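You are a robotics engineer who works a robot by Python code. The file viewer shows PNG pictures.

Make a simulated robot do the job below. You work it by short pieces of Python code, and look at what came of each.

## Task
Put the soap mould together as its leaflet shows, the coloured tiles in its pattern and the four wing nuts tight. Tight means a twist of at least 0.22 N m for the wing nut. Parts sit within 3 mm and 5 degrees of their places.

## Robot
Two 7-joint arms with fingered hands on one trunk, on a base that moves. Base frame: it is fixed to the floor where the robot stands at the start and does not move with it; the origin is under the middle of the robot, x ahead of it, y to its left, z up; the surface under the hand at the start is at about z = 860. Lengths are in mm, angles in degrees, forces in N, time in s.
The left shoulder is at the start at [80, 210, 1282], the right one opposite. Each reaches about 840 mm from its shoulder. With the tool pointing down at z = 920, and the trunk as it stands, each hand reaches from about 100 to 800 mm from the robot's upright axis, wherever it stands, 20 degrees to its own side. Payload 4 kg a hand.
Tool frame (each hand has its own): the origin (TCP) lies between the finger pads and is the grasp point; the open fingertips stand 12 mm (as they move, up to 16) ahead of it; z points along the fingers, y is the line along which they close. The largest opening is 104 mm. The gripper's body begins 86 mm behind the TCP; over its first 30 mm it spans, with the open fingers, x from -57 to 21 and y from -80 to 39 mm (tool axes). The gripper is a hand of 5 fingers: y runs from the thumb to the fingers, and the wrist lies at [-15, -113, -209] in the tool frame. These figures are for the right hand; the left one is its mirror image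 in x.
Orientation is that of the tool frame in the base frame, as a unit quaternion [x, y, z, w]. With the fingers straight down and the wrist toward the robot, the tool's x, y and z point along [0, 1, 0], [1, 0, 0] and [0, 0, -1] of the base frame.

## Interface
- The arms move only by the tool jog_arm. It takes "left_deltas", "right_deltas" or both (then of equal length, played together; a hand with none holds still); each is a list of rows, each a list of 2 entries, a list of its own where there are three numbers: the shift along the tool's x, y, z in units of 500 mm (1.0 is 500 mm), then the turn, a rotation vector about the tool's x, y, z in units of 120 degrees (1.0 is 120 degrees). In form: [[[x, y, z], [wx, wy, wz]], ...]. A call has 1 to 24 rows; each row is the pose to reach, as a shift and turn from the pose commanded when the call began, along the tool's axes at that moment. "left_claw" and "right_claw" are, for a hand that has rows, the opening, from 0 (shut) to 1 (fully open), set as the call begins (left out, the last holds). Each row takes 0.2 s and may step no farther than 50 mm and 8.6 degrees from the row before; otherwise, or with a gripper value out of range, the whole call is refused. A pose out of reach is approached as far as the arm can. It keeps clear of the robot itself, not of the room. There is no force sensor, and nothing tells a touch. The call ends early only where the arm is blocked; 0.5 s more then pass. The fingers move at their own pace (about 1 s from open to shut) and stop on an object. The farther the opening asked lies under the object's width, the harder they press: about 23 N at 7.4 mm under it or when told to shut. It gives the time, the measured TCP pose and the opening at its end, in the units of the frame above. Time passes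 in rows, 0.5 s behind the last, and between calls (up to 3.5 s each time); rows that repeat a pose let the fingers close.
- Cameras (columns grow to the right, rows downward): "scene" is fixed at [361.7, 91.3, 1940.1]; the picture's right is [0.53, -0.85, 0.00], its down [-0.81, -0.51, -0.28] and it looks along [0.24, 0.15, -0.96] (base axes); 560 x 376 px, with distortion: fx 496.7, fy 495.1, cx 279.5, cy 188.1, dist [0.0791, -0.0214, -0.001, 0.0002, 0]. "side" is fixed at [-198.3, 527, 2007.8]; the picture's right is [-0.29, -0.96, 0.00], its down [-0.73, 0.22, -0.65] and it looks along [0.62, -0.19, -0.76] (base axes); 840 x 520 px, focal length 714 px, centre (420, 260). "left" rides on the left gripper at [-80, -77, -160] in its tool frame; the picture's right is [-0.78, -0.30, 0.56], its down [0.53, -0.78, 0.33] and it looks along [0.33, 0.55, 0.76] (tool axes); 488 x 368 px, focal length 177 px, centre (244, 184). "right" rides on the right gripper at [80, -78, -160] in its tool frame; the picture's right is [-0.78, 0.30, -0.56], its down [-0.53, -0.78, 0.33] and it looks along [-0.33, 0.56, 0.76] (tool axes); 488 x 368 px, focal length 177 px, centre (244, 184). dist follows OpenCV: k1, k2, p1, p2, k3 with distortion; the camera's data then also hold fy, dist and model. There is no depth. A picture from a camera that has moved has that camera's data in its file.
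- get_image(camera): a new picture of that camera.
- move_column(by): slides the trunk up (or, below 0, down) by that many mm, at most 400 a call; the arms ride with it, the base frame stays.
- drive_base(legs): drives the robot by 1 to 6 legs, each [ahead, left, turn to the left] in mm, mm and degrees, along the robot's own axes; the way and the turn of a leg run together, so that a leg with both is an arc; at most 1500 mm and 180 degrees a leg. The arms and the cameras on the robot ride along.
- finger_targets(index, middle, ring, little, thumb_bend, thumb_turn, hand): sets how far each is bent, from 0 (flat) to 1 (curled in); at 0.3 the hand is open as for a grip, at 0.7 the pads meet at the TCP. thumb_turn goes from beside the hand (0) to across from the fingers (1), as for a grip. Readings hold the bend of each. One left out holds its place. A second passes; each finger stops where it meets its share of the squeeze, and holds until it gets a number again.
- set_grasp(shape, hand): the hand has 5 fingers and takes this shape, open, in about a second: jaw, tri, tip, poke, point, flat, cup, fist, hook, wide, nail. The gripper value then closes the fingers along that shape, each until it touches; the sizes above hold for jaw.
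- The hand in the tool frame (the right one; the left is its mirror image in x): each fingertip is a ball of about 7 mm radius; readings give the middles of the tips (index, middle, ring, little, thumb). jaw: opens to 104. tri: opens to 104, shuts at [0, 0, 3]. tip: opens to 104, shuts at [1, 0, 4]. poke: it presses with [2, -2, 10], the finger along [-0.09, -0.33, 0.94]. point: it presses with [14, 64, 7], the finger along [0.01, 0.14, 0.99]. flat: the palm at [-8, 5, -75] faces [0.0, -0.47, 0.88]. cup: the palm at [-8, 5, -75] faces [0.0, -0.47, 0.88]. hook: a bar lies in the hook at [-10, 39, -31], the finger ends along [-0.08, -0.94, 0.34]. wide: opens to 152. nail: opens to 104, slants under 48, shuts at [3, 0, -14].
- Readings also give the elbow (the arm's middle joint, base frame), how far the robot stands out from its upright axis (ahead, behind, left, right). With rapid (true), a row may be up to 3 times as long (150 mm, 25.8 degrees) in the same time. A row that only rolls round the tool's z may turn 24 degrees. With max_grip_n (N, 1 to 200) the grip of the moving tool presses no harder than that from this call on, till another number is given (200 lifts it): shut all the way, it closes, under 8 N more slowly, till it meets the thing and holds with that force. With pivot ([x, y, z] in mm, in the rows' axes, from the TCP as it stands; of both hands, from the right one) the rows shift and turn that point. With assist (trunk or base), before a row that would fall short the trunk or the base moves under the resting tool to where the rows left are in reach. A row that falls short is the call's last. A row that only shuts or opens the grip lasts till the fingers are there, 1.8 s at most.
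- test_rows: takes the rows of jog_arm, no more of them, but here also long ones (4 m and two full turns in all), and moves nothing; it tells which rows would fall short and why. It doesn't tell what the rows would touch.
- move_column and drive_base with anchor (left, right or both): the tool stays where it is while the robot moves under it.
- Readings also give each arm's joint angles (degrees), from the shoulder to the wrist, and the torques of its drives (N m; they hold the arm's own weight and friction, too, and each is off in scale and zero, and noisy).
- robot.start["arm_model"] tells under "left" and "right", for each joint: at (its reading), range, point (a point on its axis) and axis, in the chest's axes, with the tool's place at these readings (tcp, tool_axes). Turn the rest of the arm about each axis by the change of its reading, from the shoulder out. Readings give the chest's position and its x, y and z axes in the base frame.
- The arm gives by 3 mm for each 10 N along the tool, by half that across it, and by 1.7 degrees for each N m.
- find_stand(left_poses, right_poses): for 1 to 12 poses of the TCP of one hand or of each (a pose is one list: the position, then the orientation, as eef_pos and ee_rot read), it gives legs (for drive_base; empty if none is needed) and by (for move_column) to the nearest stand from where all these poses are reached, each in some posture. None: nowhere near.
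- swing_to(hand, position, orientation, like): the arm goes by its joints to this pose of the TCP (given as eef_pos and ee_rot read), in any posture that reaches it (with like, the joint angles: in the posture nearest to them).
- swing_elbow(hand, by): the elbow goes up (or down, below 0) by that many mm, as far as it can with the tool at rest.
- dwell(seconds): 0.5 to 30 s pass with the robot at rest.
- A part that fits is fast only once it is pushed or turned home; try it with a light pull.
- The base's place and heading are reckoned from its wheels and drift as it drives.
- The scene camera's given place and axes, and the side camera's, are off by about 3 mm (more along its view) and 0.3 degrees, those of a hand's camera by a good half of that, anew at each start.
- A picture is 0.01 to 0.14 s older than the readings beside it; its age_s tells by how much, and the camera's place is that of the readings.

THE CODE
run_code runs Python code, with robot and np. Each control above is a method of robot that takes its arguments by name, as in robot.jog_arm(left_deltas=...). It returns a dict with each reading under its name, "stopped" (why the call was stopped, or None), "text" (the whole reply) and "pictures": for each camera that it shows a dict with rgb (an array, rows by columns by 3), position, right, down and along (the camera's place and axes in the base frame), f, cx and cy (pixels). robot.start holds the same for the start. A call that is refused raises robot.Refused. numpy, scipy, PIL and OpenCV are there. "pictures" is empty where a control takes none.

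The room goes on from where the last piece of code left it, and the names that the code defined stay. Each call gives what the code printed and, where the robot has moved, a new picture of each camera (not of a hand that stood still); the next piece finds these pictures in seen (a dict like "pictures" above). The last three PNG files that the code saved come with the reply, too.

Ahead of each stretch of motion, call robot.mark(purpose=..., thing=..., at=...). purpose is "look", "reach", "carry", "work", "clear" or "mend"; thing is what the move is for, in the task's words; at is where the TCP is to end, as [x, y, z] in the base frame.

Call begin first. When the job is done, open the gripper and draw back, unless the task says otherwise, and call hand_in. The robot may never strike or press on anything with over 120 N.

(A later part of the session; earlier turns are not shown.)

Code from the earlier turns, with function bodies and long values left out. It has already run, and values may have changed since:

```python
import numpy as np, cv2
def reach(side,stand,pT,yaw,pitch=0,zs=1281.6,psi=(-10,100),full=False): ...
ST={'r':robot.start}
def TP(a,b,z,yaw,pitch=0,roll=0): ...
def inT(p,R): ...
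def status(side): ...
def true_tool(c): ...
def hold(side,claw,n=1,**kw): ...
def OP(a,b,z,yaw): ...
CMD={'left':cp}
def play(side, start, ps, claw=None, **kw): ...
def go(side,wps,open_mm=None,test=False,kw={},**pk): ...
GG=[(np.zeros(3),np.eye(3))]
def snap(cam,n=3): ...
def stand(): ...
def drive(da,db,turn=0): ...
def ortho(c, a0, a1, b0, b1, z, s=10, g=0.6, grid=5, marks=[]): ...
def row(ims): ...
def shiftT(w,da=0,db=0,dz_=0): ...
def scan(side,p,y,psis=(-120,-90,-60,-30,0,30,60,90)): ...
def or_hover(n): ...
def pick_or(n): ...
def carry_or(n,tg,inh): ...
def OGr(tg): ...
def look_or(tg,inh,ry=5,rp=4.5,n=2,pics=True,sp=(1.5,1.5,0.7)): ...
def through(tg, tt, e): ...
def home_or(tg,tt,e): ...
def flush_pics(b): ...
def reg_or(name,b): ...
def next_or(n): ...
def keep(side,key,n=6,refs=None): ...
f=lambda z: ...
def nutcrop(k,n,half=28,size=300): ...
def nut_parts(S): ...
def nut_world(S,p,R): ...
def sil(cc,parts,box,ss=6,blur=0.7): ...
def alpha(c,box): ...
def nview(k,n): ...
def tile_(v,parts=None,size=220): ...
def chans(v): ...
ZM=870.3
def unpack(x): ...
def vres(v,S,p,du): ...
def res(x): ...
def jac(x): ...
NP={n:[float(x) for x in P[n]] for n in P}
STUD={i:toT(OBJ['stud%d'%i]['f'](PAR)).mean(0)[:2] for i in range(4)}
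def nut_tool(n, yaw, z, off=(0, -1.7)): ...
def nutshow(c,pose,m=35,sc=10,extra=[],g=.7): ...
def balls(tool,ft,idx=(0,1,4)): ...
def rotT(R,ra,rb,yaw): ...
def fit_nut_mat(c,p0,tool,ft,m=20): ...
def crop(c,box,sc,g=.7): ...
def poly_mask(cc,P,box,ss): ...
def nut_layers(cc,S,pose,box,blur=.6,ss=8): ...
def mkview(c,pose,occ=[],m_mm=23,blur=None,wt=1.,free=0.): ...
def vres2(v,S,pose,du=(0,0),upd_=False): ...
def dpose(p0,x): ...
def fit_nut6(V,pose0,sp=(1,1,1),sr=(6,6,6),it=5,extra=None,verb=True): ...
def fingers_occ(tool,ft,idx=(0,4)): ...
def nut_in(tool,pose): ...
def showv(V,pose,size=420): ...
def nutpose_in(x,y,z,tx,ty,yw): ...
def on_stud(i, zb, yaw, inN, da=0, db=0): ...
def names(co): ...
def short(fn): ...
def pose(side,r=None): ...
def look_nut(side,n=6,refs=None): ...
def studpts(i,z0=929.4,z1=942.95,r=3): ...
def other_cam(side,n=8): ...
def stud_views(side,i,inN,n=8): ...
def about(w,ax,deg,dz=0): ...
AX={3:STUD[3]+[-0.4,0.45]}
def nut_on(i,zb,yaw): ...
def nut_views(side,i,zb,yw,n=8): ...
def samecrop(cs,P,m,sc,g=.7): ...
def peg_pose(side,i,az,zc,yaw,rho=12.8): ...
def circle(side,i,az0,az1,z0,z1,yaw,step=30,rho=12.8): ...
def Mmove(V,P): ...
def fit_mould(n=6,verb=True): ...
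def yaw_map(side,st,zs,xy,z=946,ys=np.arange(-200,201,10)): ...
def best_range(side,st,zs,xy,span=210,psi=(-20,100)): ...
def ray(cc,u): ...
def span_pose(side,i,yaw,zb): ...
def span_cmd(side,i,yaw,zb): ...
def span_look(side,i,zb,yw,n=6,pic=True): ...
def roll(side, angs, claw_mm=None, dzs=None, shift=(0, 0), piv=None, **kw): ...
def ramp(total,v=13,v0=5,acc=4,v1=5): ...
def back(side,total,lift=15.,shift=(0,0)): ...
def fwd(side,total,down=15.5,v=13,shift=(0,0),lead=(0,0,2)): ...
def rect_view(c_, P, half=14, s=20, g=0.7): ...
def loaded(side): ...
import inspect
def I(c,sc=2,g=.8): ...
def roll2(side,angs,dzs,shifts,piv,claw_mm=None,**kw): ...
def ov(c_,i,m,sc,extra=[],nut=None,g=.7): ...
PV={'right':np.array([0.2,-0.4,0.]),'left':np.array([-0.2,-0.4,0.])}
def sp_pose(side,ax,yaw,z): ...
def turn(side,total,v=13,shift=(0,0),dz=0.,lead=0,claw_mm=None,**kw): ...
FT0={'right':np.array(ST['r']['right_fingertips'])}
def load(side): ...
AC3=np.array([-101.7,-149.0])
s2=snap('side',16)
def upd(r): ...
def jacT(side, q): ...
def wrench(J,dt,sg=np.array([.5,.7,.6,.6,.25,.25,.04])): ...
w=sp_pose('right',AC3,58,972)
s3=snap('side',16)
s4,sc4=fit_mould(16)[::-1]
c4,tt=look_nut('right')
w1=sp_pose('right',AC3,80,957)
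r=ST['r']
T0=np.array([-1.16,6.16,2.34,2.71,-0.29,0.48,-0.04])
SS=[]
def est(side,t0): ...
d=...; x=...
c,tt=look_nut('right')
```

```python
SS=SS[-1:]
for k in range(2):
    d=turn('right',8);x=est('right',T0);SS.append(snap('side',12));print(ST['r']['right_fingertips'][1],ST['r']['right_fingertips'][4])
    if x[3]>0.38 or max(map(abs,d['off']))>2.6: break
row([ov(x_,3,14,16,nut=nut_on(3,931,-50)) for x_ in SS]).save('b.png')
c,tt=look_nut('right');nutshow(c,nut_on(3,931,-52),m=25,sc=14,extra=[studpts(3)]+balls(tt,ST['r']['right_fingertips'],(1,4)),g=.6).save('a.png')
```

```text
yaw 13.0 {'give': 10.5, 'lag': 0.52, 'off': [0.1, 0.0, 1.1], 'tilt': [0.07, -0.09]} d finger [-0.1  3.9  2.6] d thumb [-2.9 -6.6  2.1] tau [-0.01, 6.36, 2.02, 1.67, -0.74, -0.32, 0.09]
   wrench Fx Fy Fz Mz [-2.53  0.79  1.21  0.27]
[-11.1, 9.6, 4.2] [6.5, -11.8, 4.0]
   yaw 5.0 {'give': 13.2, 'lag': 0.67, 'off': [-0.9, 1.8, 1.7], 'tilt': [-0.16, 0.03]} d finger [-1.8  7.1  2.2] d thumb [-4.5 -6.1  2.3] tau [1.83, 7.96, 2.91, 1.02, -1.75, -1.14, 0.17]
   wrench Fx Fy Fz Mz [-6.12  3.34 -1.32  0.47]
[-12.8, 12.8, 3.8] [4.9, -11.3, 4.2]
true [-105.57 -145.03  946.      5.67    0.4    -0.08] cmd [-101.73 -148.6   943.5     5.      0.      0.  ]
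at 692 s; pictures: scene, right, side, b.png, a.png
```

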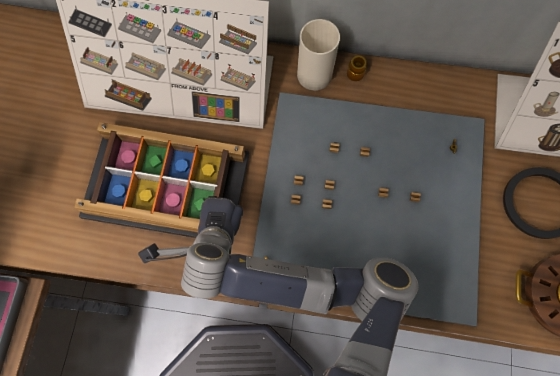

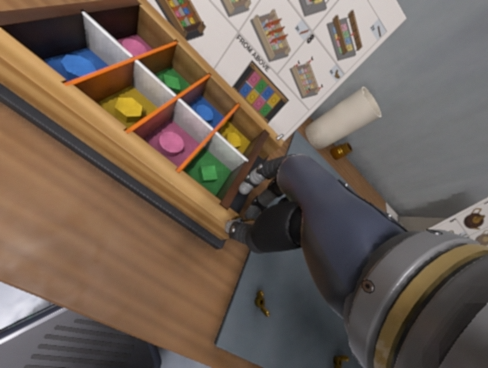

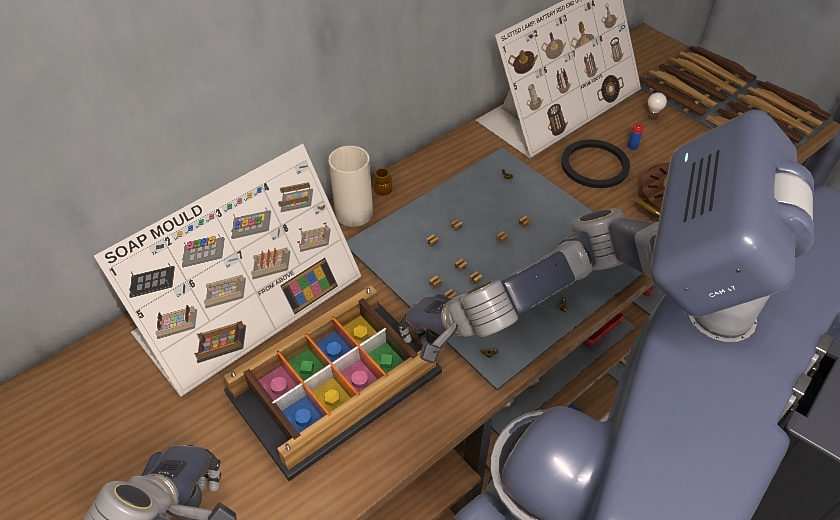

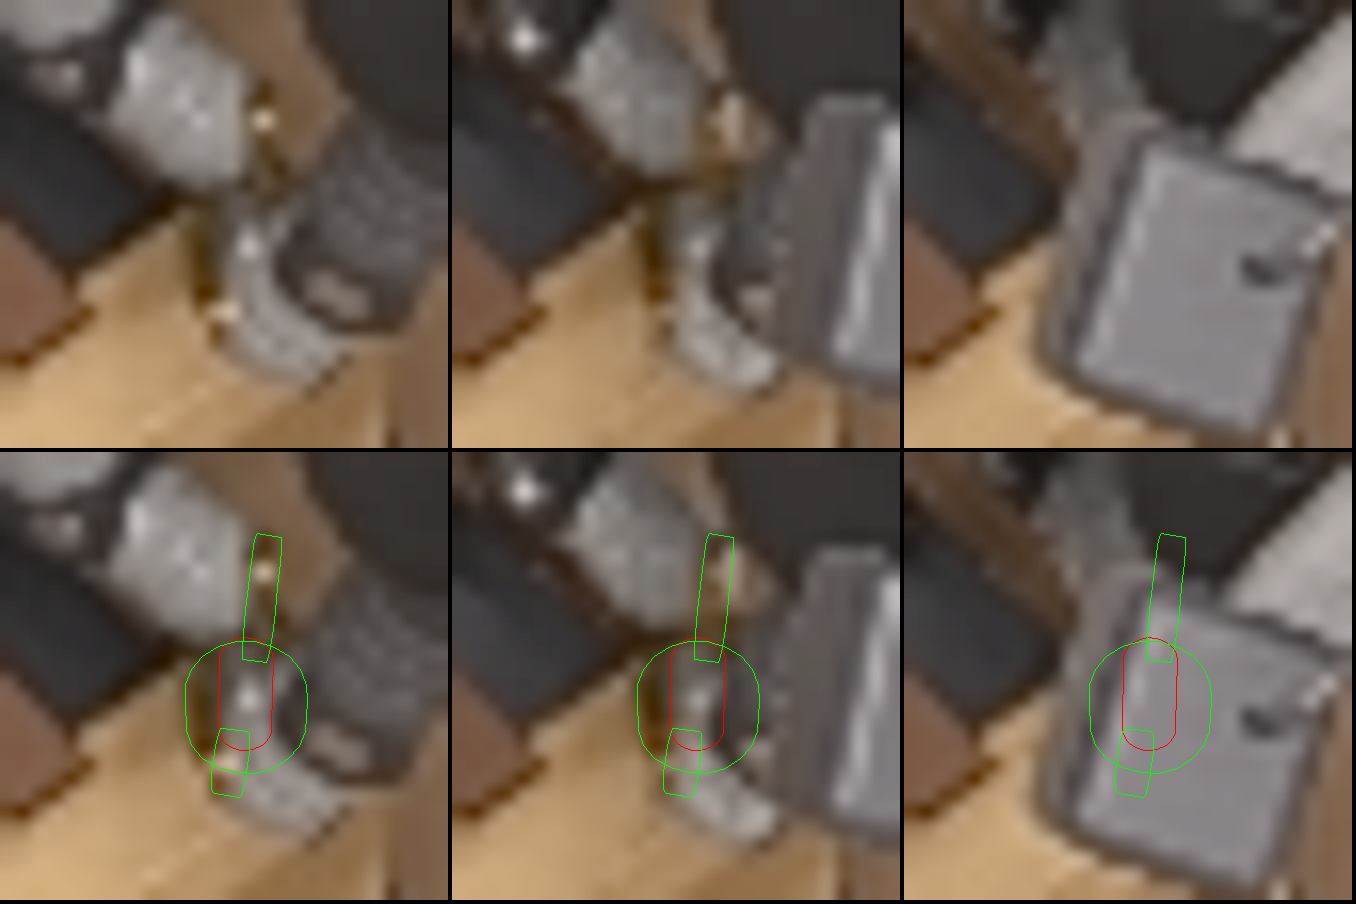

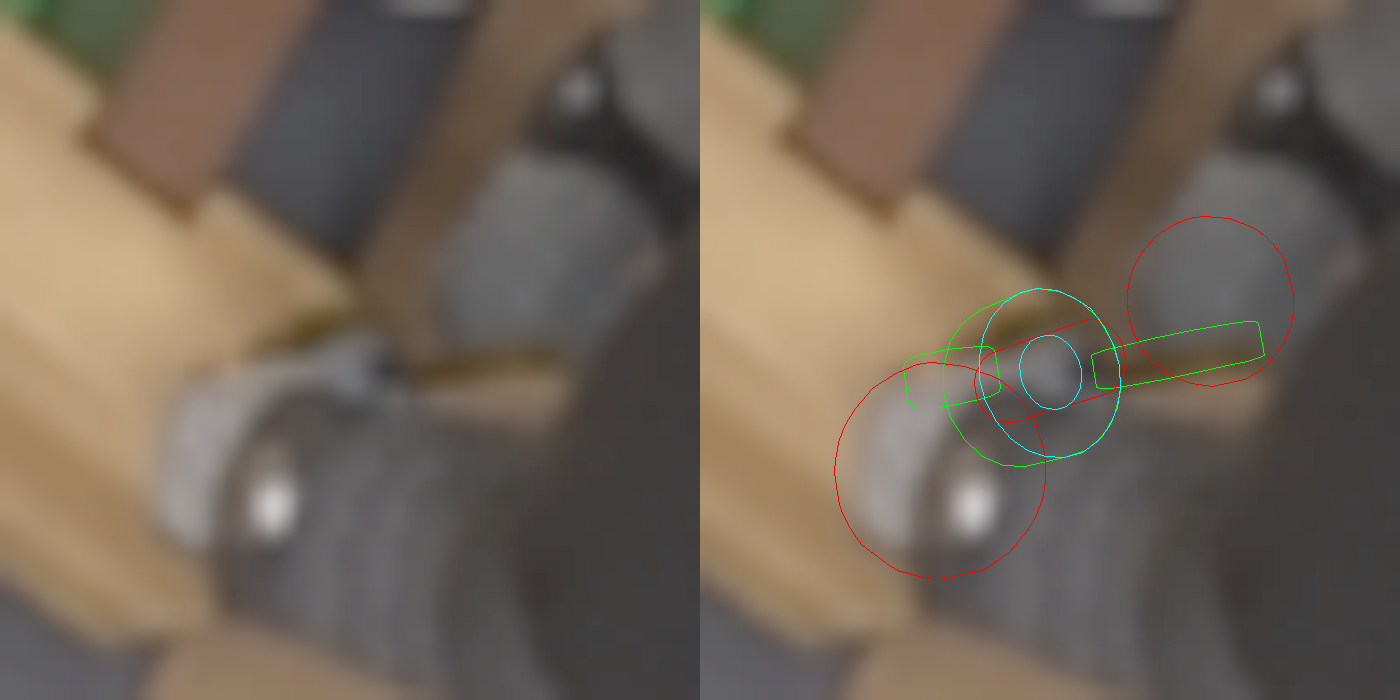

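```python
print(np.round(stand(),1),STUD)
zs=1281.6
print('stand 1')
for h in (0,10,20,30,40):
    for b in (-200,-260,-320,-380,-440,-500):
        st=(-530,b,h)
        m4=[int(reach('right',st,(NP['nut4'][0]+sx*12.7,NP['nut4'][1],884),y,zs=zs)) for y,sx in((93.5,1),(-86.5,-1))]
        print(st,'nut4',m4,'stud1',best_range('right',st,zs,STUD[1],200))
```

```text
[-532.  -198.3    9.8] {0: array([ 80.65, 139.1 ]), 1: array([  73.03, -153.14]), 2: array([-94.93, 143.68]), 3: array([-102.55, -148.56])}
stand 1
(-530, -200, 0) nut4 [-99, -99] stud1 (-99, 0, 0)
(-530, -260, 0) nut4 [-99, -99] stud1 (-99, 0, 0)
(-530, -320, 0) nut4 [-99, -99] stud1 (-99, 0, 0)
(-530, -380, 0) nut4 [-99, -99] stud1 (-99, 0, 0)
(-530, -440, 0) nut4 [-99, -99] stud1 (-99, 0, 0)
(-530, -500, 0) nut4 [-99, -99] stud1 (-99, 0, 0)
(-530, -200, 10) nut4 [-99, 4] stud1 (9, 100, -80)
(-530, -260, 10) nut4 [-99, 15] stud1 (-99, 0, 0)
(-530, -320, 10) nut4 [-99, 18] stud1 (-99, 0, 0)
(-530, -380, 10) nut4 [-99, 16] stud1 (-99, 0, 0)
(-530, -440, 10) nut4 [-99, 7] stud1 (-99, 0, 0)
(-530, -500, 10) nut4 [-99, -99] stud1 (-99, 0, 0)
(-530, -200, 20) nut4 [-99, 26] stud1 (15, 100, -70)
(-530, -260, 20) nut4 [-99, 33] stud1 (14, 100, -80)
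(-530, -320, 20) nut4 [-99, 34] stud1 (-99, 0, 0)
(-530, -380, 20) nut4 [-99, 30] stud1 (-99, 0, 0)
(-530, -440, 20) nut4 [-99, 28] stud1 (-99, 0, 0)
(-530, -500, 20) nut4 [-99, 25] stud1 (-99, 0, 0)
(-530, -200, 30) nut4 [-99, 35] stud1 (20, 100, -50)
(-530, -260, 30) nut4 [-99, 38] stud1 (16, 100, -60)
(-530, -320, 30) nut4 [-99, 33] stud1 (14, 100, -70)
(-530, -380, 30) nut4 [-99, 30] stud1 (-99, 0, 0)
(-530, -440, 30) nut4 [-99, 26] stud1 (-99, 0, 0)
(-530, -500, 30) nut4 [-3, 24] stud1 (-99, 0, 0)
(-530, -200, 40) nut4 [-99, 39] stud1 (19, 100, -50)
(-530, -260, 40) nut4 [-99, 36] stud1 (18, 100, -40)
(-530, -320, 40) nut4 [-99, 31] stud1 (18, 100, -50)
(-530, -380, 40) nut4 [-99, 30] stud1 (13, 100, -60)
(-530, -440, 40) nut4 [-99, 26] stud1 (-99, 0, 0)
(-530, -500, 40) nut4 [16, 24] stud1 (-99, 0, 0)
at 692 s; pictures: none, as the robot has not moved
```

```python
print('stand 2')
for h in (10,20,30,40,50,60):
    for b in (-200,-120,-60,0,60,120):
        st=(-530,b,h)
        m1=[int(reach('right',st,(*NP['nut1'][:2],884),y,zs=zs)) for y in(136,-44)];m2=[int(reach('right',st,(*NP['nut2'][:2],884),y,zs=zs)) for y in(48.4,-131.6)]
        print(st,'nut1',m1,'nut2',m2,'stud0',best_range('right',st,zs,STUD[0],200),'stud2',best_range('right',st,zs,STUD[2],200))
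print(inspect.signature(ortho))
```

```text
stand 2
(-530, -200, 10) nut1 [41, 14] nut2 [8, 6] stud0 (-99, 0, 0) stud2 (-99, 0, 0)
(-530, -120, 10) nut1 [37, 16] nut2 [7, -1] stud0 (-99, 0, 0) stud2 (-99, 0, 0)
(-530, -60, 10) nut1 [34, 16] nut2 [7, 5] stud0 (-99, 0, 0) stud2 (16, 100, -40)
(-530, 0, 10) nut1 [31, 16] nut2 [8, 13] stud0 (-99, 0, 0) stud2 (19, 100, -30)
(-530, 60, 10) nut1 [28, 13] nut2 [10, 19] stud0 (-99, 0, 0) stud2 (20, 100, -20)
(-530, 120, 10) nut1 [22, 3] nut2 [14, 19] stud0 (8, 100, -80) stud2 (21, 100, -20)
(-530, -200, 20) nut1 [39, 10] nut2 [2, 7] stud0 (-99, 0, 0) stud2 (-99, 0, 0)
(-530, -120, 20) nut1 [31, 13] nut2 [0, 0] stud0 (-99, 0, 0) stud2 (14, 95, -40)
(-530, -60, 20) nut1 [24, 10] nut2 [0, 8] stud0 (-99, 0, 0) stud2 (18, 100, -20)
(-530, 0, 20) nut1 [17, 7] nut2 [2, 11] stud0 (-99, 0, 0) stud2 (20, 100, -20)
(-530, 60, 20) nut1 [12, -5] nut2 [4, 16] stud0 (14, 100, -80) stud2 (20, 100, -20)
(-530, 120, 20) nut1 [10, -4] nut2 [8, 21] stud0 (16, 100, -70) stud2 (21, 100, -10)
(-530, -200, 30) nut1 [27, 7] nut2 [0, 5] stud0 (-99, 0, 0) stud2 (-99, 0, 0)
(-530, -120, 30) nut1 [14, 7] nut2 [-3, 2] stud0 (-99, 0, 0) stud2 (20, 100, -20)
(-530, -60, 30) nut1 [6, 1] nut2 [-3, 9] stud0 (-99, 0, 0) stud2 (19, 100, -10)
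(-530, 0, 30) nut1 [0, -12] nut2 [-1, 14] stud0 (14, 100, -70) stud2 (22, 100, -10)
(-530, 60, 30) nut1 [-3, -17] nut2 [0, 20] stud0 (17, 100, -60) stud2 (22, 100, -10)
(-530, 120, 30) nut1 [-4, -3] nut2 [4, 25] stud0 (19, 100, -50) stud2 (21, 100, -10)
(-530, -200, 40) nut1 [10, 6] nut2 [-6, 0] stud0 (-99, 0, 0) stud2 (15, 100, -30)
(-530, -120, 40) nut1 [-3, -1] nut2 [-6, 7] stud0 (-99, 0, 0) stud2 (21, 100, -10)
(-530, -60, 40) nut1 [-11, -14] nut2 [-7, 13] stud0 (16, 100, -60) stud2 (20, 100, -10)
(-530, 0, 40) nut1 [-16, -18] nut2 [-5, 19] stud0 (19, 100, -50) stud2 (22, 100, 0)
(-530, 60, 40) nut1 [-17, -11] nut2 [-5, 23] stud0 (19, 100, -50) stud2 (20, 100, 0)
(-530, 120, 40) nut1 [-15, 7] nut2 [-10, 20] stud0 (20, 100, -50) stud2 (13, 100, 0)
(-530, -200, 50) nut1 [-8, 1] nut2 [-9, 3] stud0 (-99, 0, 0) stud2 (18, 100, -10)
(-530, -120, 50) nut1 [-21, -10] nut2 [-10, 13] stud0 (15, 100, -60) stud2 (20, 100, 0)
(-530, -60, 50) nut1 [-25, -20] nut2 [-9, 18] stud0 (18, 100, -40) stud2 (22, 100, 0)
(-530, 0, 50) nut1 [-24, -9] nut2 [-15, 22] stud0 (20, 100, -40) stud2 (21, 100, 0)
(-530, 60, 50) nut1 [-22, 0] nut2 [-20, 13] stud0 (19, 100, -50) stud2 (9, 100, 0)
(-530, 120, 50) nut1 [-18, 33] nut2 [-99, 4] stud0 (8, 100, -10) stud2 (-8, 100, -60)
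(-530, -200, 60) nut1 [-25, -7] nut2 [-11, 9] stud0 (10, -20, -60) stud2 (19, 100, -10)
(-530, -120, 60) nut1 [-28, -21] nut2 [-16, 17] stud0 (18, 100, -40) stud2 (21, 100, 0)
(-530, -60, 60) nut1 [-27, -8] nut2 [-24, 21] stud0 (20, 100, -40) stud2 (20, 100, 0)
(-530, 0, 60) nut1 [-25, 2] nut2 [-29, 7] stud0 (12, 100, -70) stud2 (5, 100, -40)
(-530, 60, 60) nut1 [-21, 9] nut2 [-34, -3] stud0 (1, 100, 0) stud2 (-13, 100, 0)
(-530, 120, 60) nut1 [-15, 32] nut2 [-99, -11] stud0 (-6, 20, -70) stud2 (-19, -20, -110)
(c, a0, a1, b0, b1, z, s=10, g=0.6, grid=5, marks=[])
at 692 s; pictures: none, as the robot has not moved
```

```python
q=inT(*CMD['right']);w=TP(q[0],q[1]-25,1000,0)
robot.mark(purpose="clear",thing="wing nut on the near right stud",at=[float(x) for x in w[0]])
r=upd(robot.finger_targets(middle=0.61,thumb_bend=0.61,hand='right'));d=load('right');print(r['right_fingertips'])
go('right',[TP(q[0],q[1],972,q[3]),w],v=20,v0=9,v1=8,rad=15);d=load('right')
s5,sc5=fit_mould(16)[::-1];print(AX)
l5=other_cam('left',12)
row([ov(s5,3,14,16,nut=nut_on(3,z,-56)) for z in (929.4,931.5)]).save('b.png')
c5,tt=look_nut('right');nutshow(c5,nut_on(3,929.4,-56),m=20,sc=17,extra=[studpts(3)],g=.6).save('a.png')
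```

```text
yaw 5.0 {'give': 30.0, 'lag': -0.19, 'off': [-0.1, -0.9, 0.7], 'tilt': [-0.05, -0.32]} d finger [-0.5 13.7  2.3] d thumb [  1.9 -16.3   1.1] tau [-0.3, 6.3, 2.13, 3.33, -0.78, 0.19, -0.08]
[[6.1, 39.4, 3.9], [-11.5, 19.4, 3.9], [-24.9, -6.9, -55.7], [-36.2, -9.1, -61.9], [11.3, -21.5, 3.0]]
t=694.5 right T [-100.93 -173.65 1001.2    -0.09    0.      0.  ] w 46.2 q [23.1, 53.6, -82.5, 113.6, 18.8, -106.7, 79.7] elbowT [-185. -474. 1101.] stopped None
   yaw 0.0 {'give': 29.2, 'lag': -0.09, 'off': [0.8, -0.1, 1.2], 'tilt': [0.0, 0.0]} d finger [-0.5 13.7  2.3] d thumb [  0.4 -15.5   1.1] tau [-0.9, 7.13, 2.09, 2.32, -0.78, 0.09, -0.05]
mould [-3.44 -2.4  -1.4 ] change [-0.02  0.01 -0.01]
{3: array([-102.9 , -148.34]), 0: array([ 80.66, 139.09]), 1: array([  72.98, -153.15]), 2: array([-94.92, 143.7 ])}
true [-103.98 -172.69 1001.74   -0.11    0.45   -0.11] cmd [-101.73 -173.6  1000.      0.      0.      0.  ]
at 694 s; pictures: scene, right, side, b.png, a.png
```

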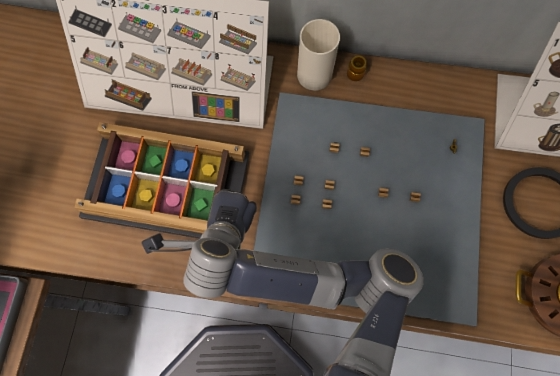

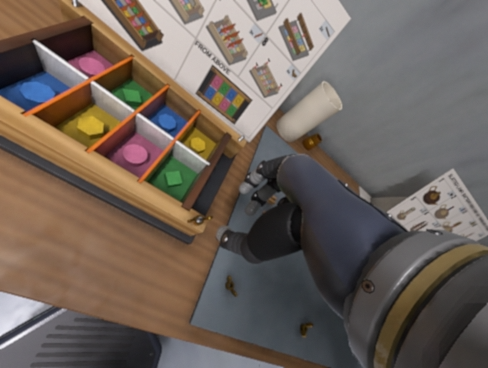

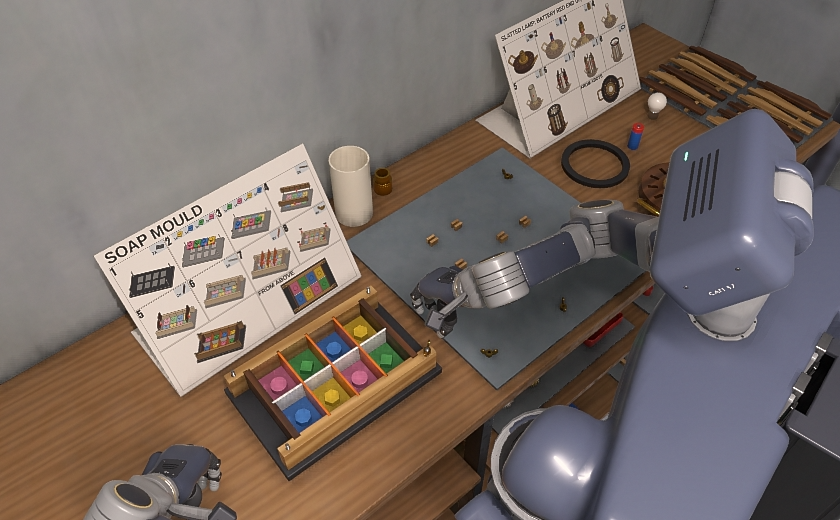

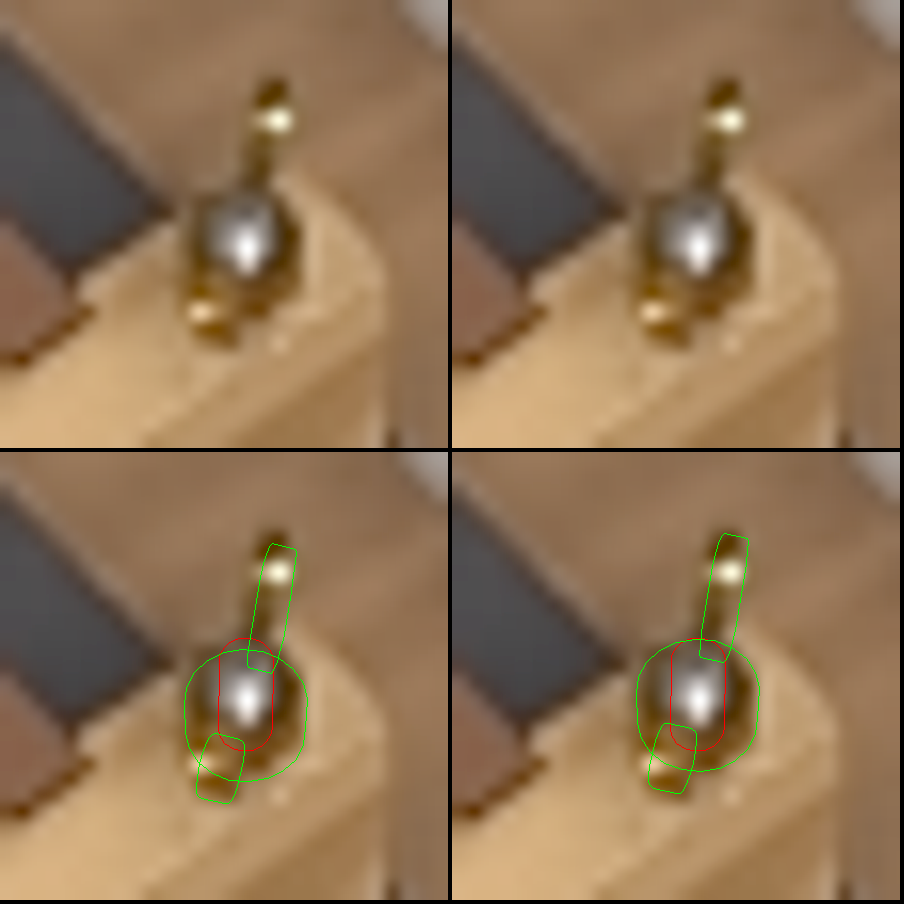

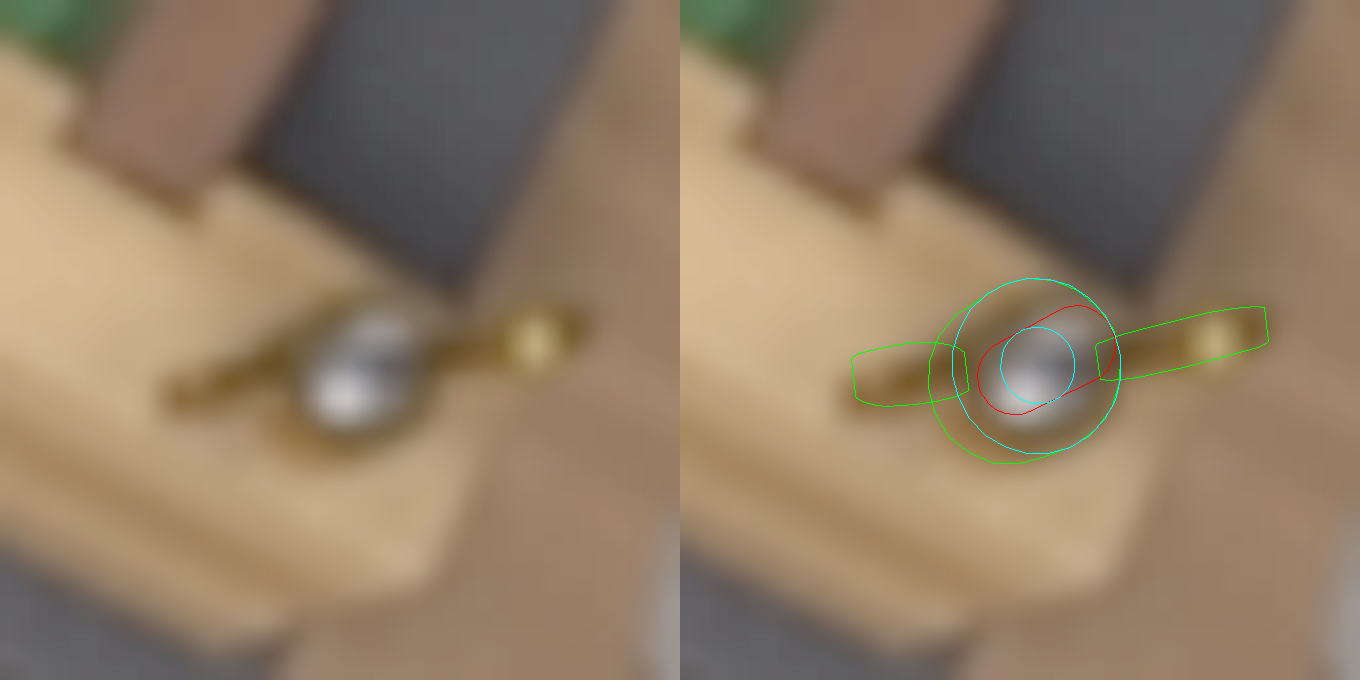

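```python
print(GG[0])
w4=nut_tool('nut4',NP['nut4'][2]-90,884,off=(12.7,-0.5))
robot.mark(purpose="reach",thing="wing nut at the far right of the mat",at=[float(x) for x in w4[0]])
drive(0,0,14)
status('right');status('left')
wh=shiftT(w4,0,0,32)
wps=[TP(60,-480,1000,-55),shiftT(w4,0,0,75),wh]
go('right',wps,test=True)
for w_ in wps+[w4]: q=inT(*w_);print(scan('right',q[:3],q[3])[0])
```

```text
(array([-3.63,  0.82,  0.  ]), array([[1., 0., 0.],
       [0., 1., 0.],
       [0., 0., 1.]]))
drive None [-530.6 -198.1   23.9]
t=696.1 right T [-123.03  -69.5  1001.7    14.14    0.06   -0.25] w 46.2 q [23.0, 53.6, -82.6, 113.5, 18.7, -106.7, 79.6] elbowT [-135. -378. 1101.] stopped None
t=696.1 left T [-262.71  374.41 1029.2   -30.88    0.11    0.04] w 27.2 q [75.4, 70.5, -70.9, 71.9, 98.1, -83.7, -62.7] elbowT [-607.  296. 1176.] stopped None
18 rows: every row is in reach
{-120: 20, -90: 41, -60: 48, -30: 29, 0: 15, 30: 9, 60: 13, 90: 25}
{-120: 12, -90: 40, -60: 40, -30: 37, 0: 30, 30: 26, 60: 27, 90: 33}
{-120: 10, -90: 35, -60: 35, -30: 35, 0: 35, 30: 32, 60: 33, 90: 35}
{-120: 8, -90: 29, -60: 29, -30: 29, 0: 29, 30: 29, 60: 29, 90: 29}
at 696 s; pictures: scene, right, left, side
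```

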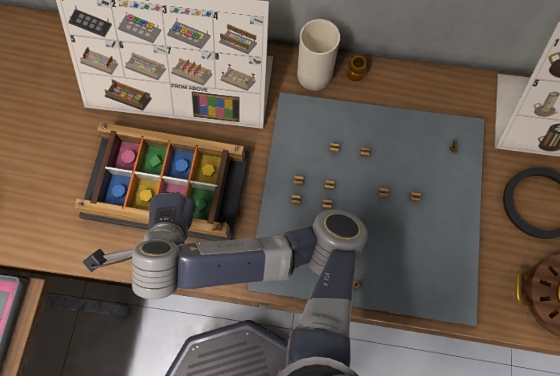

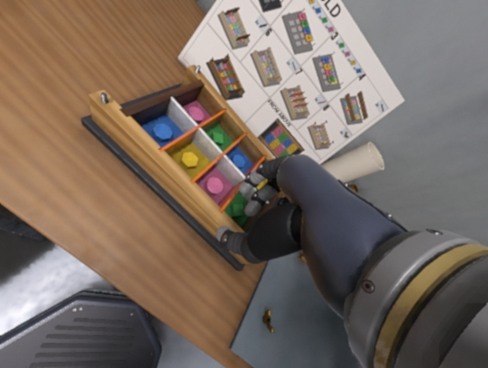

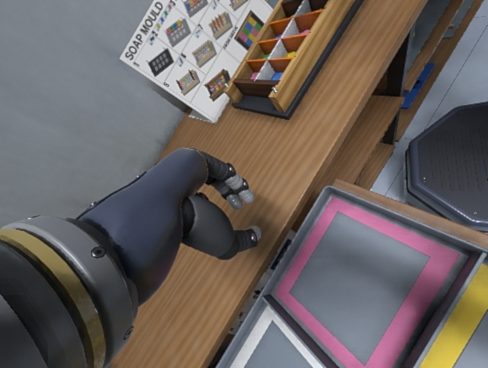

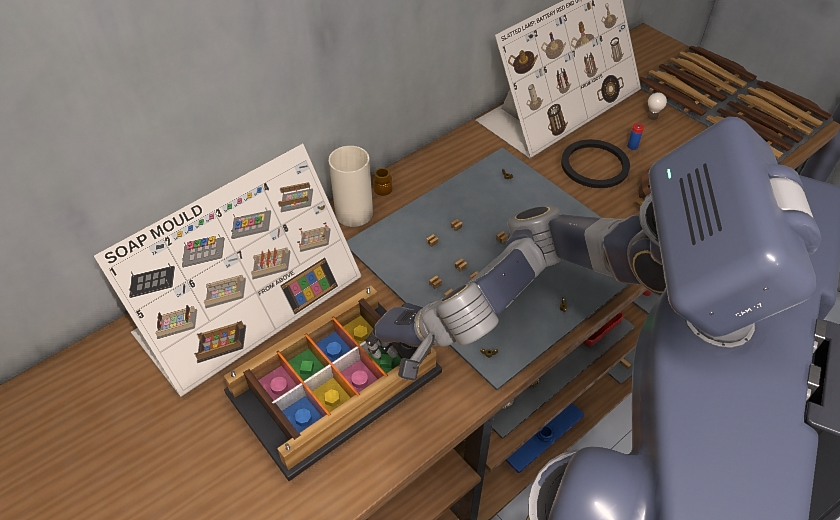

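```python
c,tt=look_nut('right');l6=other_cam('left',8);print('left true',inT(*true_tool(l6)),inT(*pose('left')))
go('right',wps,open_mm=15,kw=dict(max_grip_n=200))
r=ST['r'];print(r['right_shape'],r['right_fingertips'])
c=keep('right','n4h');tt=true_tool(c);print('true',inT(*tt),'cmd',inT(*CMD['right']))
p=fit_nut_mat(c,NP['nut4'],tt,r['right_fingertips']);print(p,NP['nut4'],nut_in(tt,OP(p[0],p[1],ZM,p[2])))
nutshow(c,OP(p[0],p[1],ZM,p[2]),m=25,sc=14,extra=balls(tt,r['right_fingertips'],(0,4))).save('a.png')
```

```text
true [-123.52  -68.57 1001.53   14.05    0.5    -0.17] cmd [-120.81  -69.49 1000.71   14.11    0.03   -0.15]
left true [-265.15  374.71 1029.79  -30.95    0.19   -0.14] [-262.71  374.41 1029.2   -30.88    0.11    0.04]
t=700.7 right T [ 158.57 -632.16  915.3   -86.43    0.04    0.23] w 14.5 q [58.7, 64.3, -62.7, 37.4, 16.6, -82.3, 88.9] elbowT [-165. -529. 1142.] stopped None
tip [[0.3, 14.4, 3.8], [-8.4, -4.2, -47.1], [-25.6, -6.7, -54.9], [-36.0, -8.4, -61.3], [0.1, -15.7, 2.9]]
true [ 158.06 -632.1   916.58  -86.44   -0.1     0.18] cmd [ 157.19 -632.63  916.    -86.52    0.      0.  ]
[ 169.36 -634.04    3.89] [169.83711224718843, -631.3616158238333, 3.476066281180509] [11.23  2.79 46.25  0.09  0.19 -0.33]
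at 701 s; pictures: scene, right, side, a.png
```

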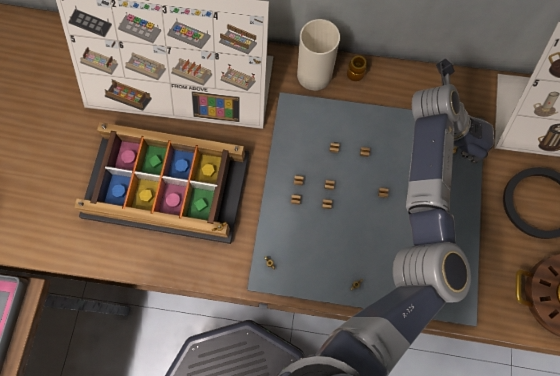

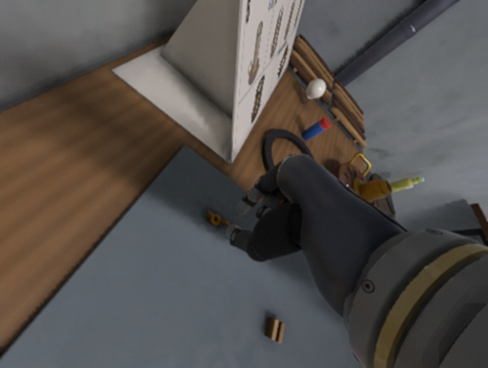

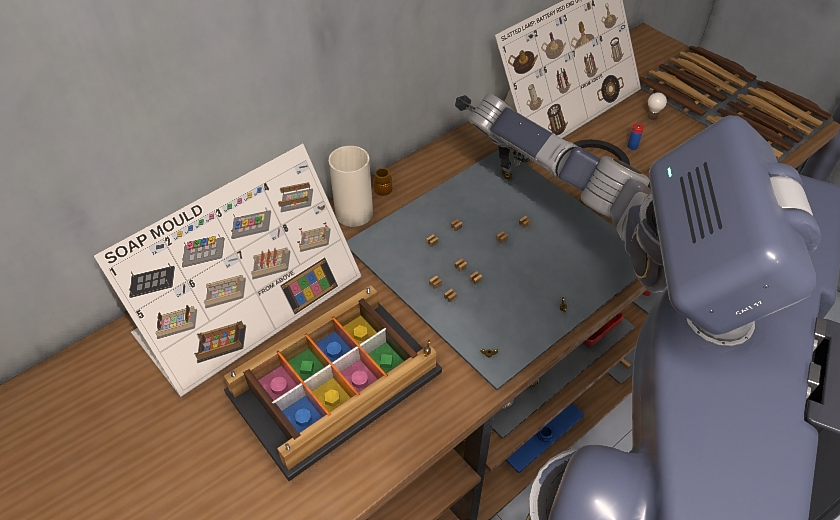

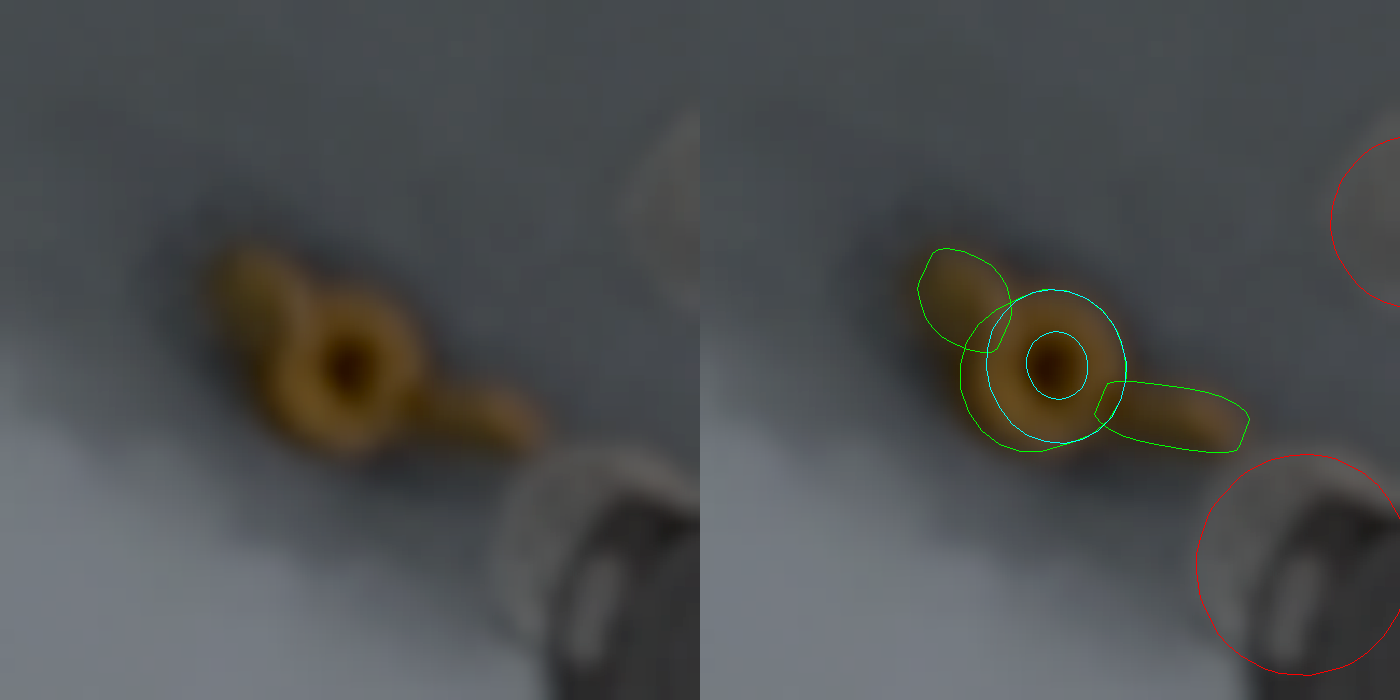

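```python
def to_nut(side,c,tt,p,z,off=(12.7,-0.5)):
    i=nut_in(tt,OP(p[0],p[1],ZM,p[2]));P0,R=CMD[side];q=inT(P0,R);R2=TP(0,0,0,q[3]-i[5])[1]
    hub=P0+R@np.array([i[0],i[1],0.]);P1=hub-R2@np.array([off[0],off[1],0.]);P1[2]=z;return (P1,R2)
w=to_nut('right',c,tt,p,883.8);print(inT(*w))
robot.mark(purpose="reach",thing="wing nut at the far right of the mat",at=[float(x) for x in w[0]])
go('right',[shiftT(w,0,0,16),w],v=9,v0=6,v1=3,rad=6)
r=ST['r'];c=keep('right','n4g');tt=true_tool(c);print('true',inT(*tt),'cmd',inT(*CMD['right']),r['right_fingertips'])
p=fit_nut_mat(c,p,tt,r['right_fingertips']);print(p,nut_in(tt,OP(p[0],p[1],ZM,p[2])))
nutshow(c,OP(p[0],p[1],ZM,p[2]),m=25,sc=14,extra=balls(tt,r['right_fingertips'],(0,4))).save('a.png')
```

```text
[ 155.93 -636.08  883.8   -86.19    0.      0.  ]
t=702.2 right T [ 155.63 -635.9   883.6   -86.43    0.04    0.23] w 14.5 q [57.4, 62.3, -62.6, 32.7, 15.5, -77.4, 89.7] elbowT [-166. -523. 1135.] stopped None
true [ 155.6  -636.91  883.2   -86.47   -0.01    0.21] cmd [ 155.93 -636.08  883.8   -86.19    0.      0.  ] [[0.3, 14.4, 3.8], [-8.4, -4.2, -47.1], [-25.6, -6.7, -54.9], [-36.0, -8.4, -61.3], [0.1, -15.7, 2.9]]
[ 169.6  -633.9     3.84] [14.16 -2.09 12.91 -0.01  0.21 -0.31]
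at 702 s; pictures: scene, right, side, a.png
```

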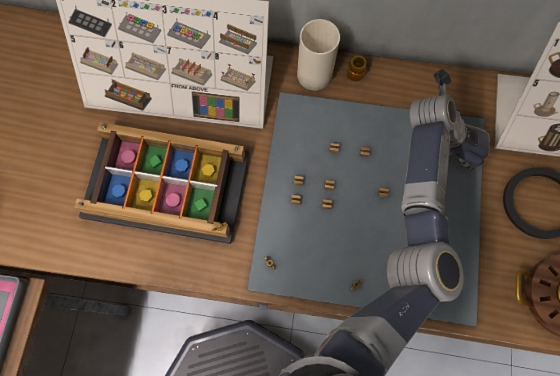

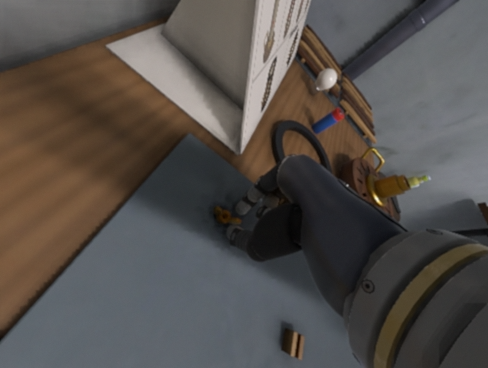

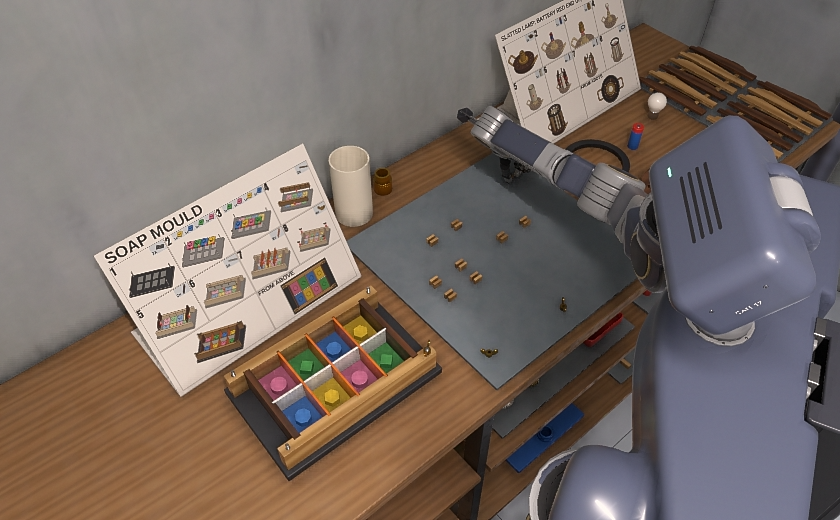

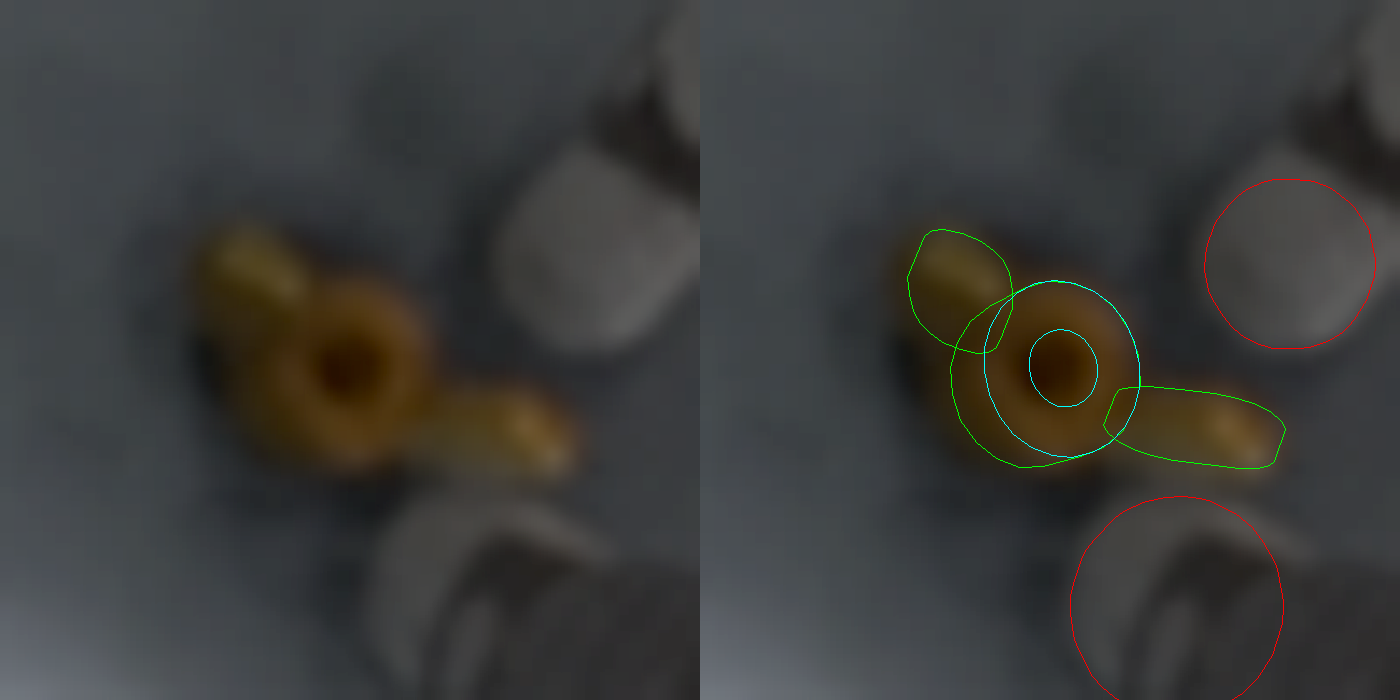

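```python
P0,R=CMD['right'];w=(P0+R@np.array([1.7,-1.3,-0.5]),R)
r=play('right',CMD['right'],[w,w,w],0.0,max_grip_n=7.5);status('right');print(r['right_fingertips'])
r=hold('right',0,1) if r['right_grip_width']>3.5 else r;print(r['right_fingertips'],r['right_grip_width'],r['time'])
c=keep('right','n4c');tt=true_tool(c);p=fit_nut_mat(c,p,tt,r['right_fingertips']);print(p,nut_in(tt,OP(p[0],p[1],ZM,p[2])))
nutshow(c,OP(p[0],p[1],ZM,p[2]),m=25,sc=14,extra=balls(tt,r['right_fingertips'],(0,4))).save('a.png')
```

```text
t=703.3 right T [ 158.28 -633.56  883.2   -86.43    0.04    0.23] w 0.3 q [56.8, 62.5, -62.5, 32.2, 15.5, -77.3, 89.9] elbowT [-162. -518. 1135.] stopped None
[[1.6, 3.7, 4.3], [-8.5, -3.2, -49.7], [-25.2, -7.1, -57.1], [-36.2, -8.3, -63.7], [-0.8, -8.5, 2.3]]
[[1.6, 3.7, 4.3], [-8.5, -3.2, -49.7], [-25.2, -7.1, -57.1], [-36.2, -8.3, -63.7], [-0.8, -8.5, 2.3]] 0.3 703.3
[ 169.59 -632.03    8.88] [12.19 -1.28 14.43 -0.    0.27 -5.28]
at 703 s; pictures: scene, right, side, a.png
```

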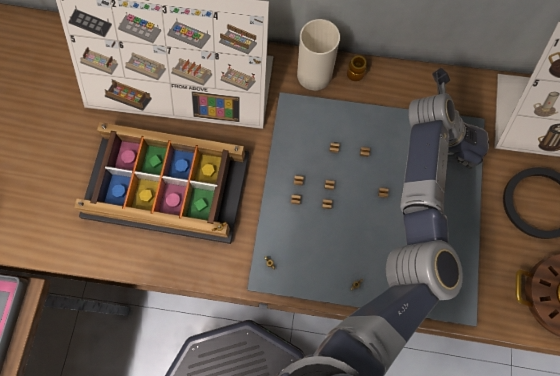

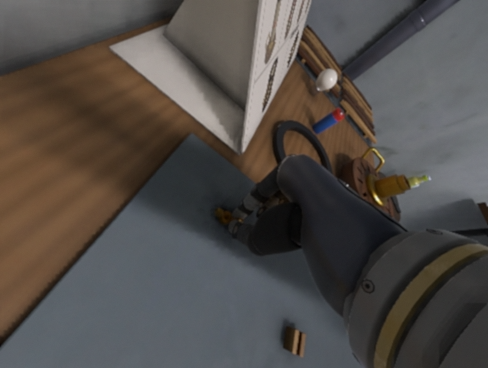

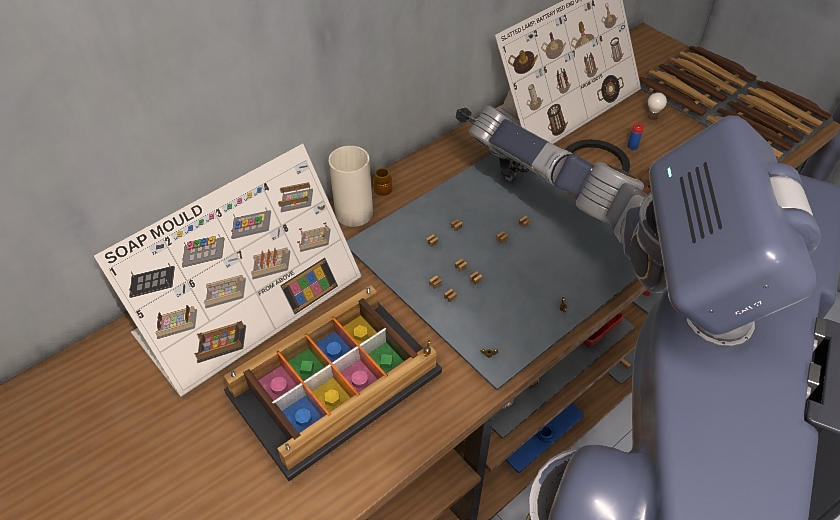

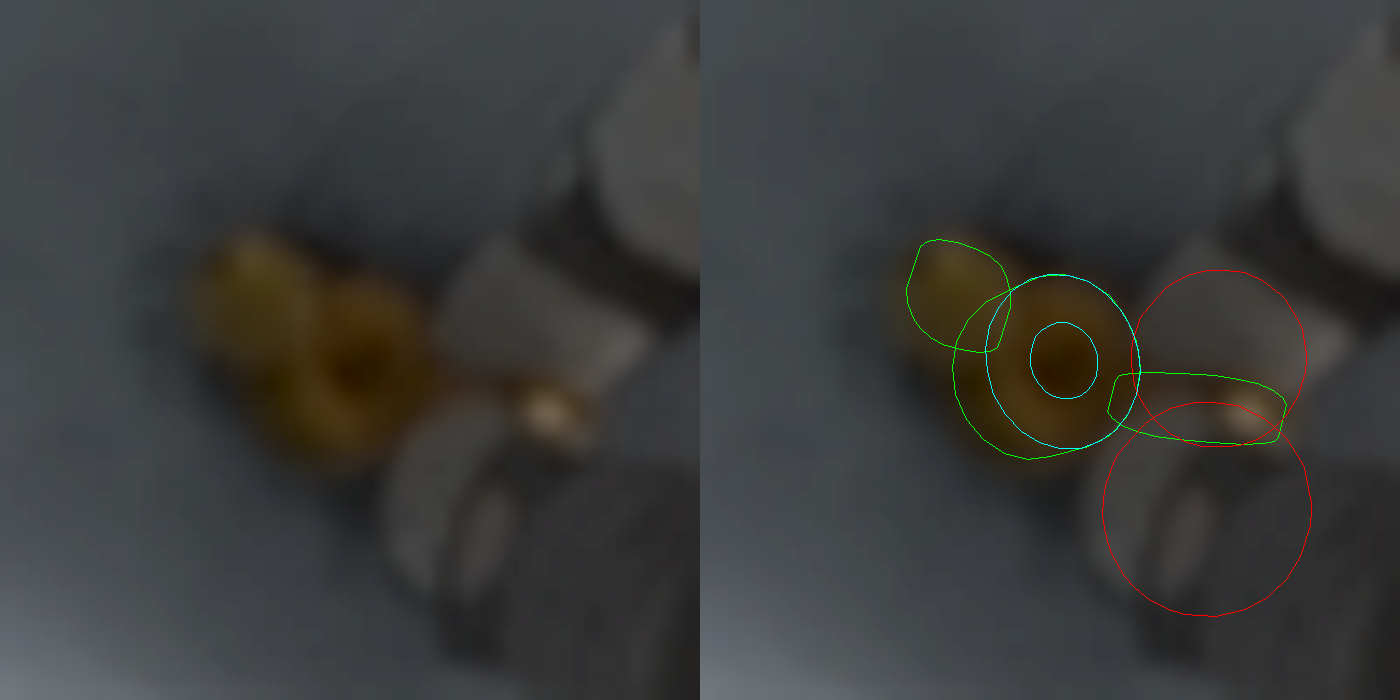

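```python
inN=nutpose_in(12.7,-1.4,13.5,-1.0,0.6,-5.0)
wS=on_stud(1,956,60,inN);print(inT(*wS))
robot.mark(purpose="carry",thing="wing nut for the far right stud",at=[float(x) for x in on_stud(1,935,60,inN)[0]])
P0=CMD['right'];wps=[shiftT(P0,0,0,50),TP(105,-420,1005,-25),shiftT(wS,0,-10,35),wS]
rr=go('right',wps,test=True,v0=7,v1=6)
go('right',wps,v=40,v0=7,v1=6)
c,tt,npz=stud_views('right',1,inN)
```

```text
[  84.95 -158.29  969.26   60.01   -1.17   -0.02]
24 rows: every row is in reach
t=708.6 right T [  82.84 -158.8   969.3    59.86   -1.33   -0.1 ] w 0.6 q [50.3, 62.2, -76.4, 78.6, 69.5, -61.3, -14.4] elbowT [-143. -496. 1137.] stopped None
true [  82.46 -158.97  969.99   59.8    -1.55   -0.06] cmd [  84.95 -158.29  969.26   60.01   -1.17   -0.02]
nut [ -2.56  -0.65 956.81] [2.2, 5.1, 3.8] [0.8, -7.7, 1.5]
at 709 s; pictures: scene, right, side, a.png, b.png, c.png
```

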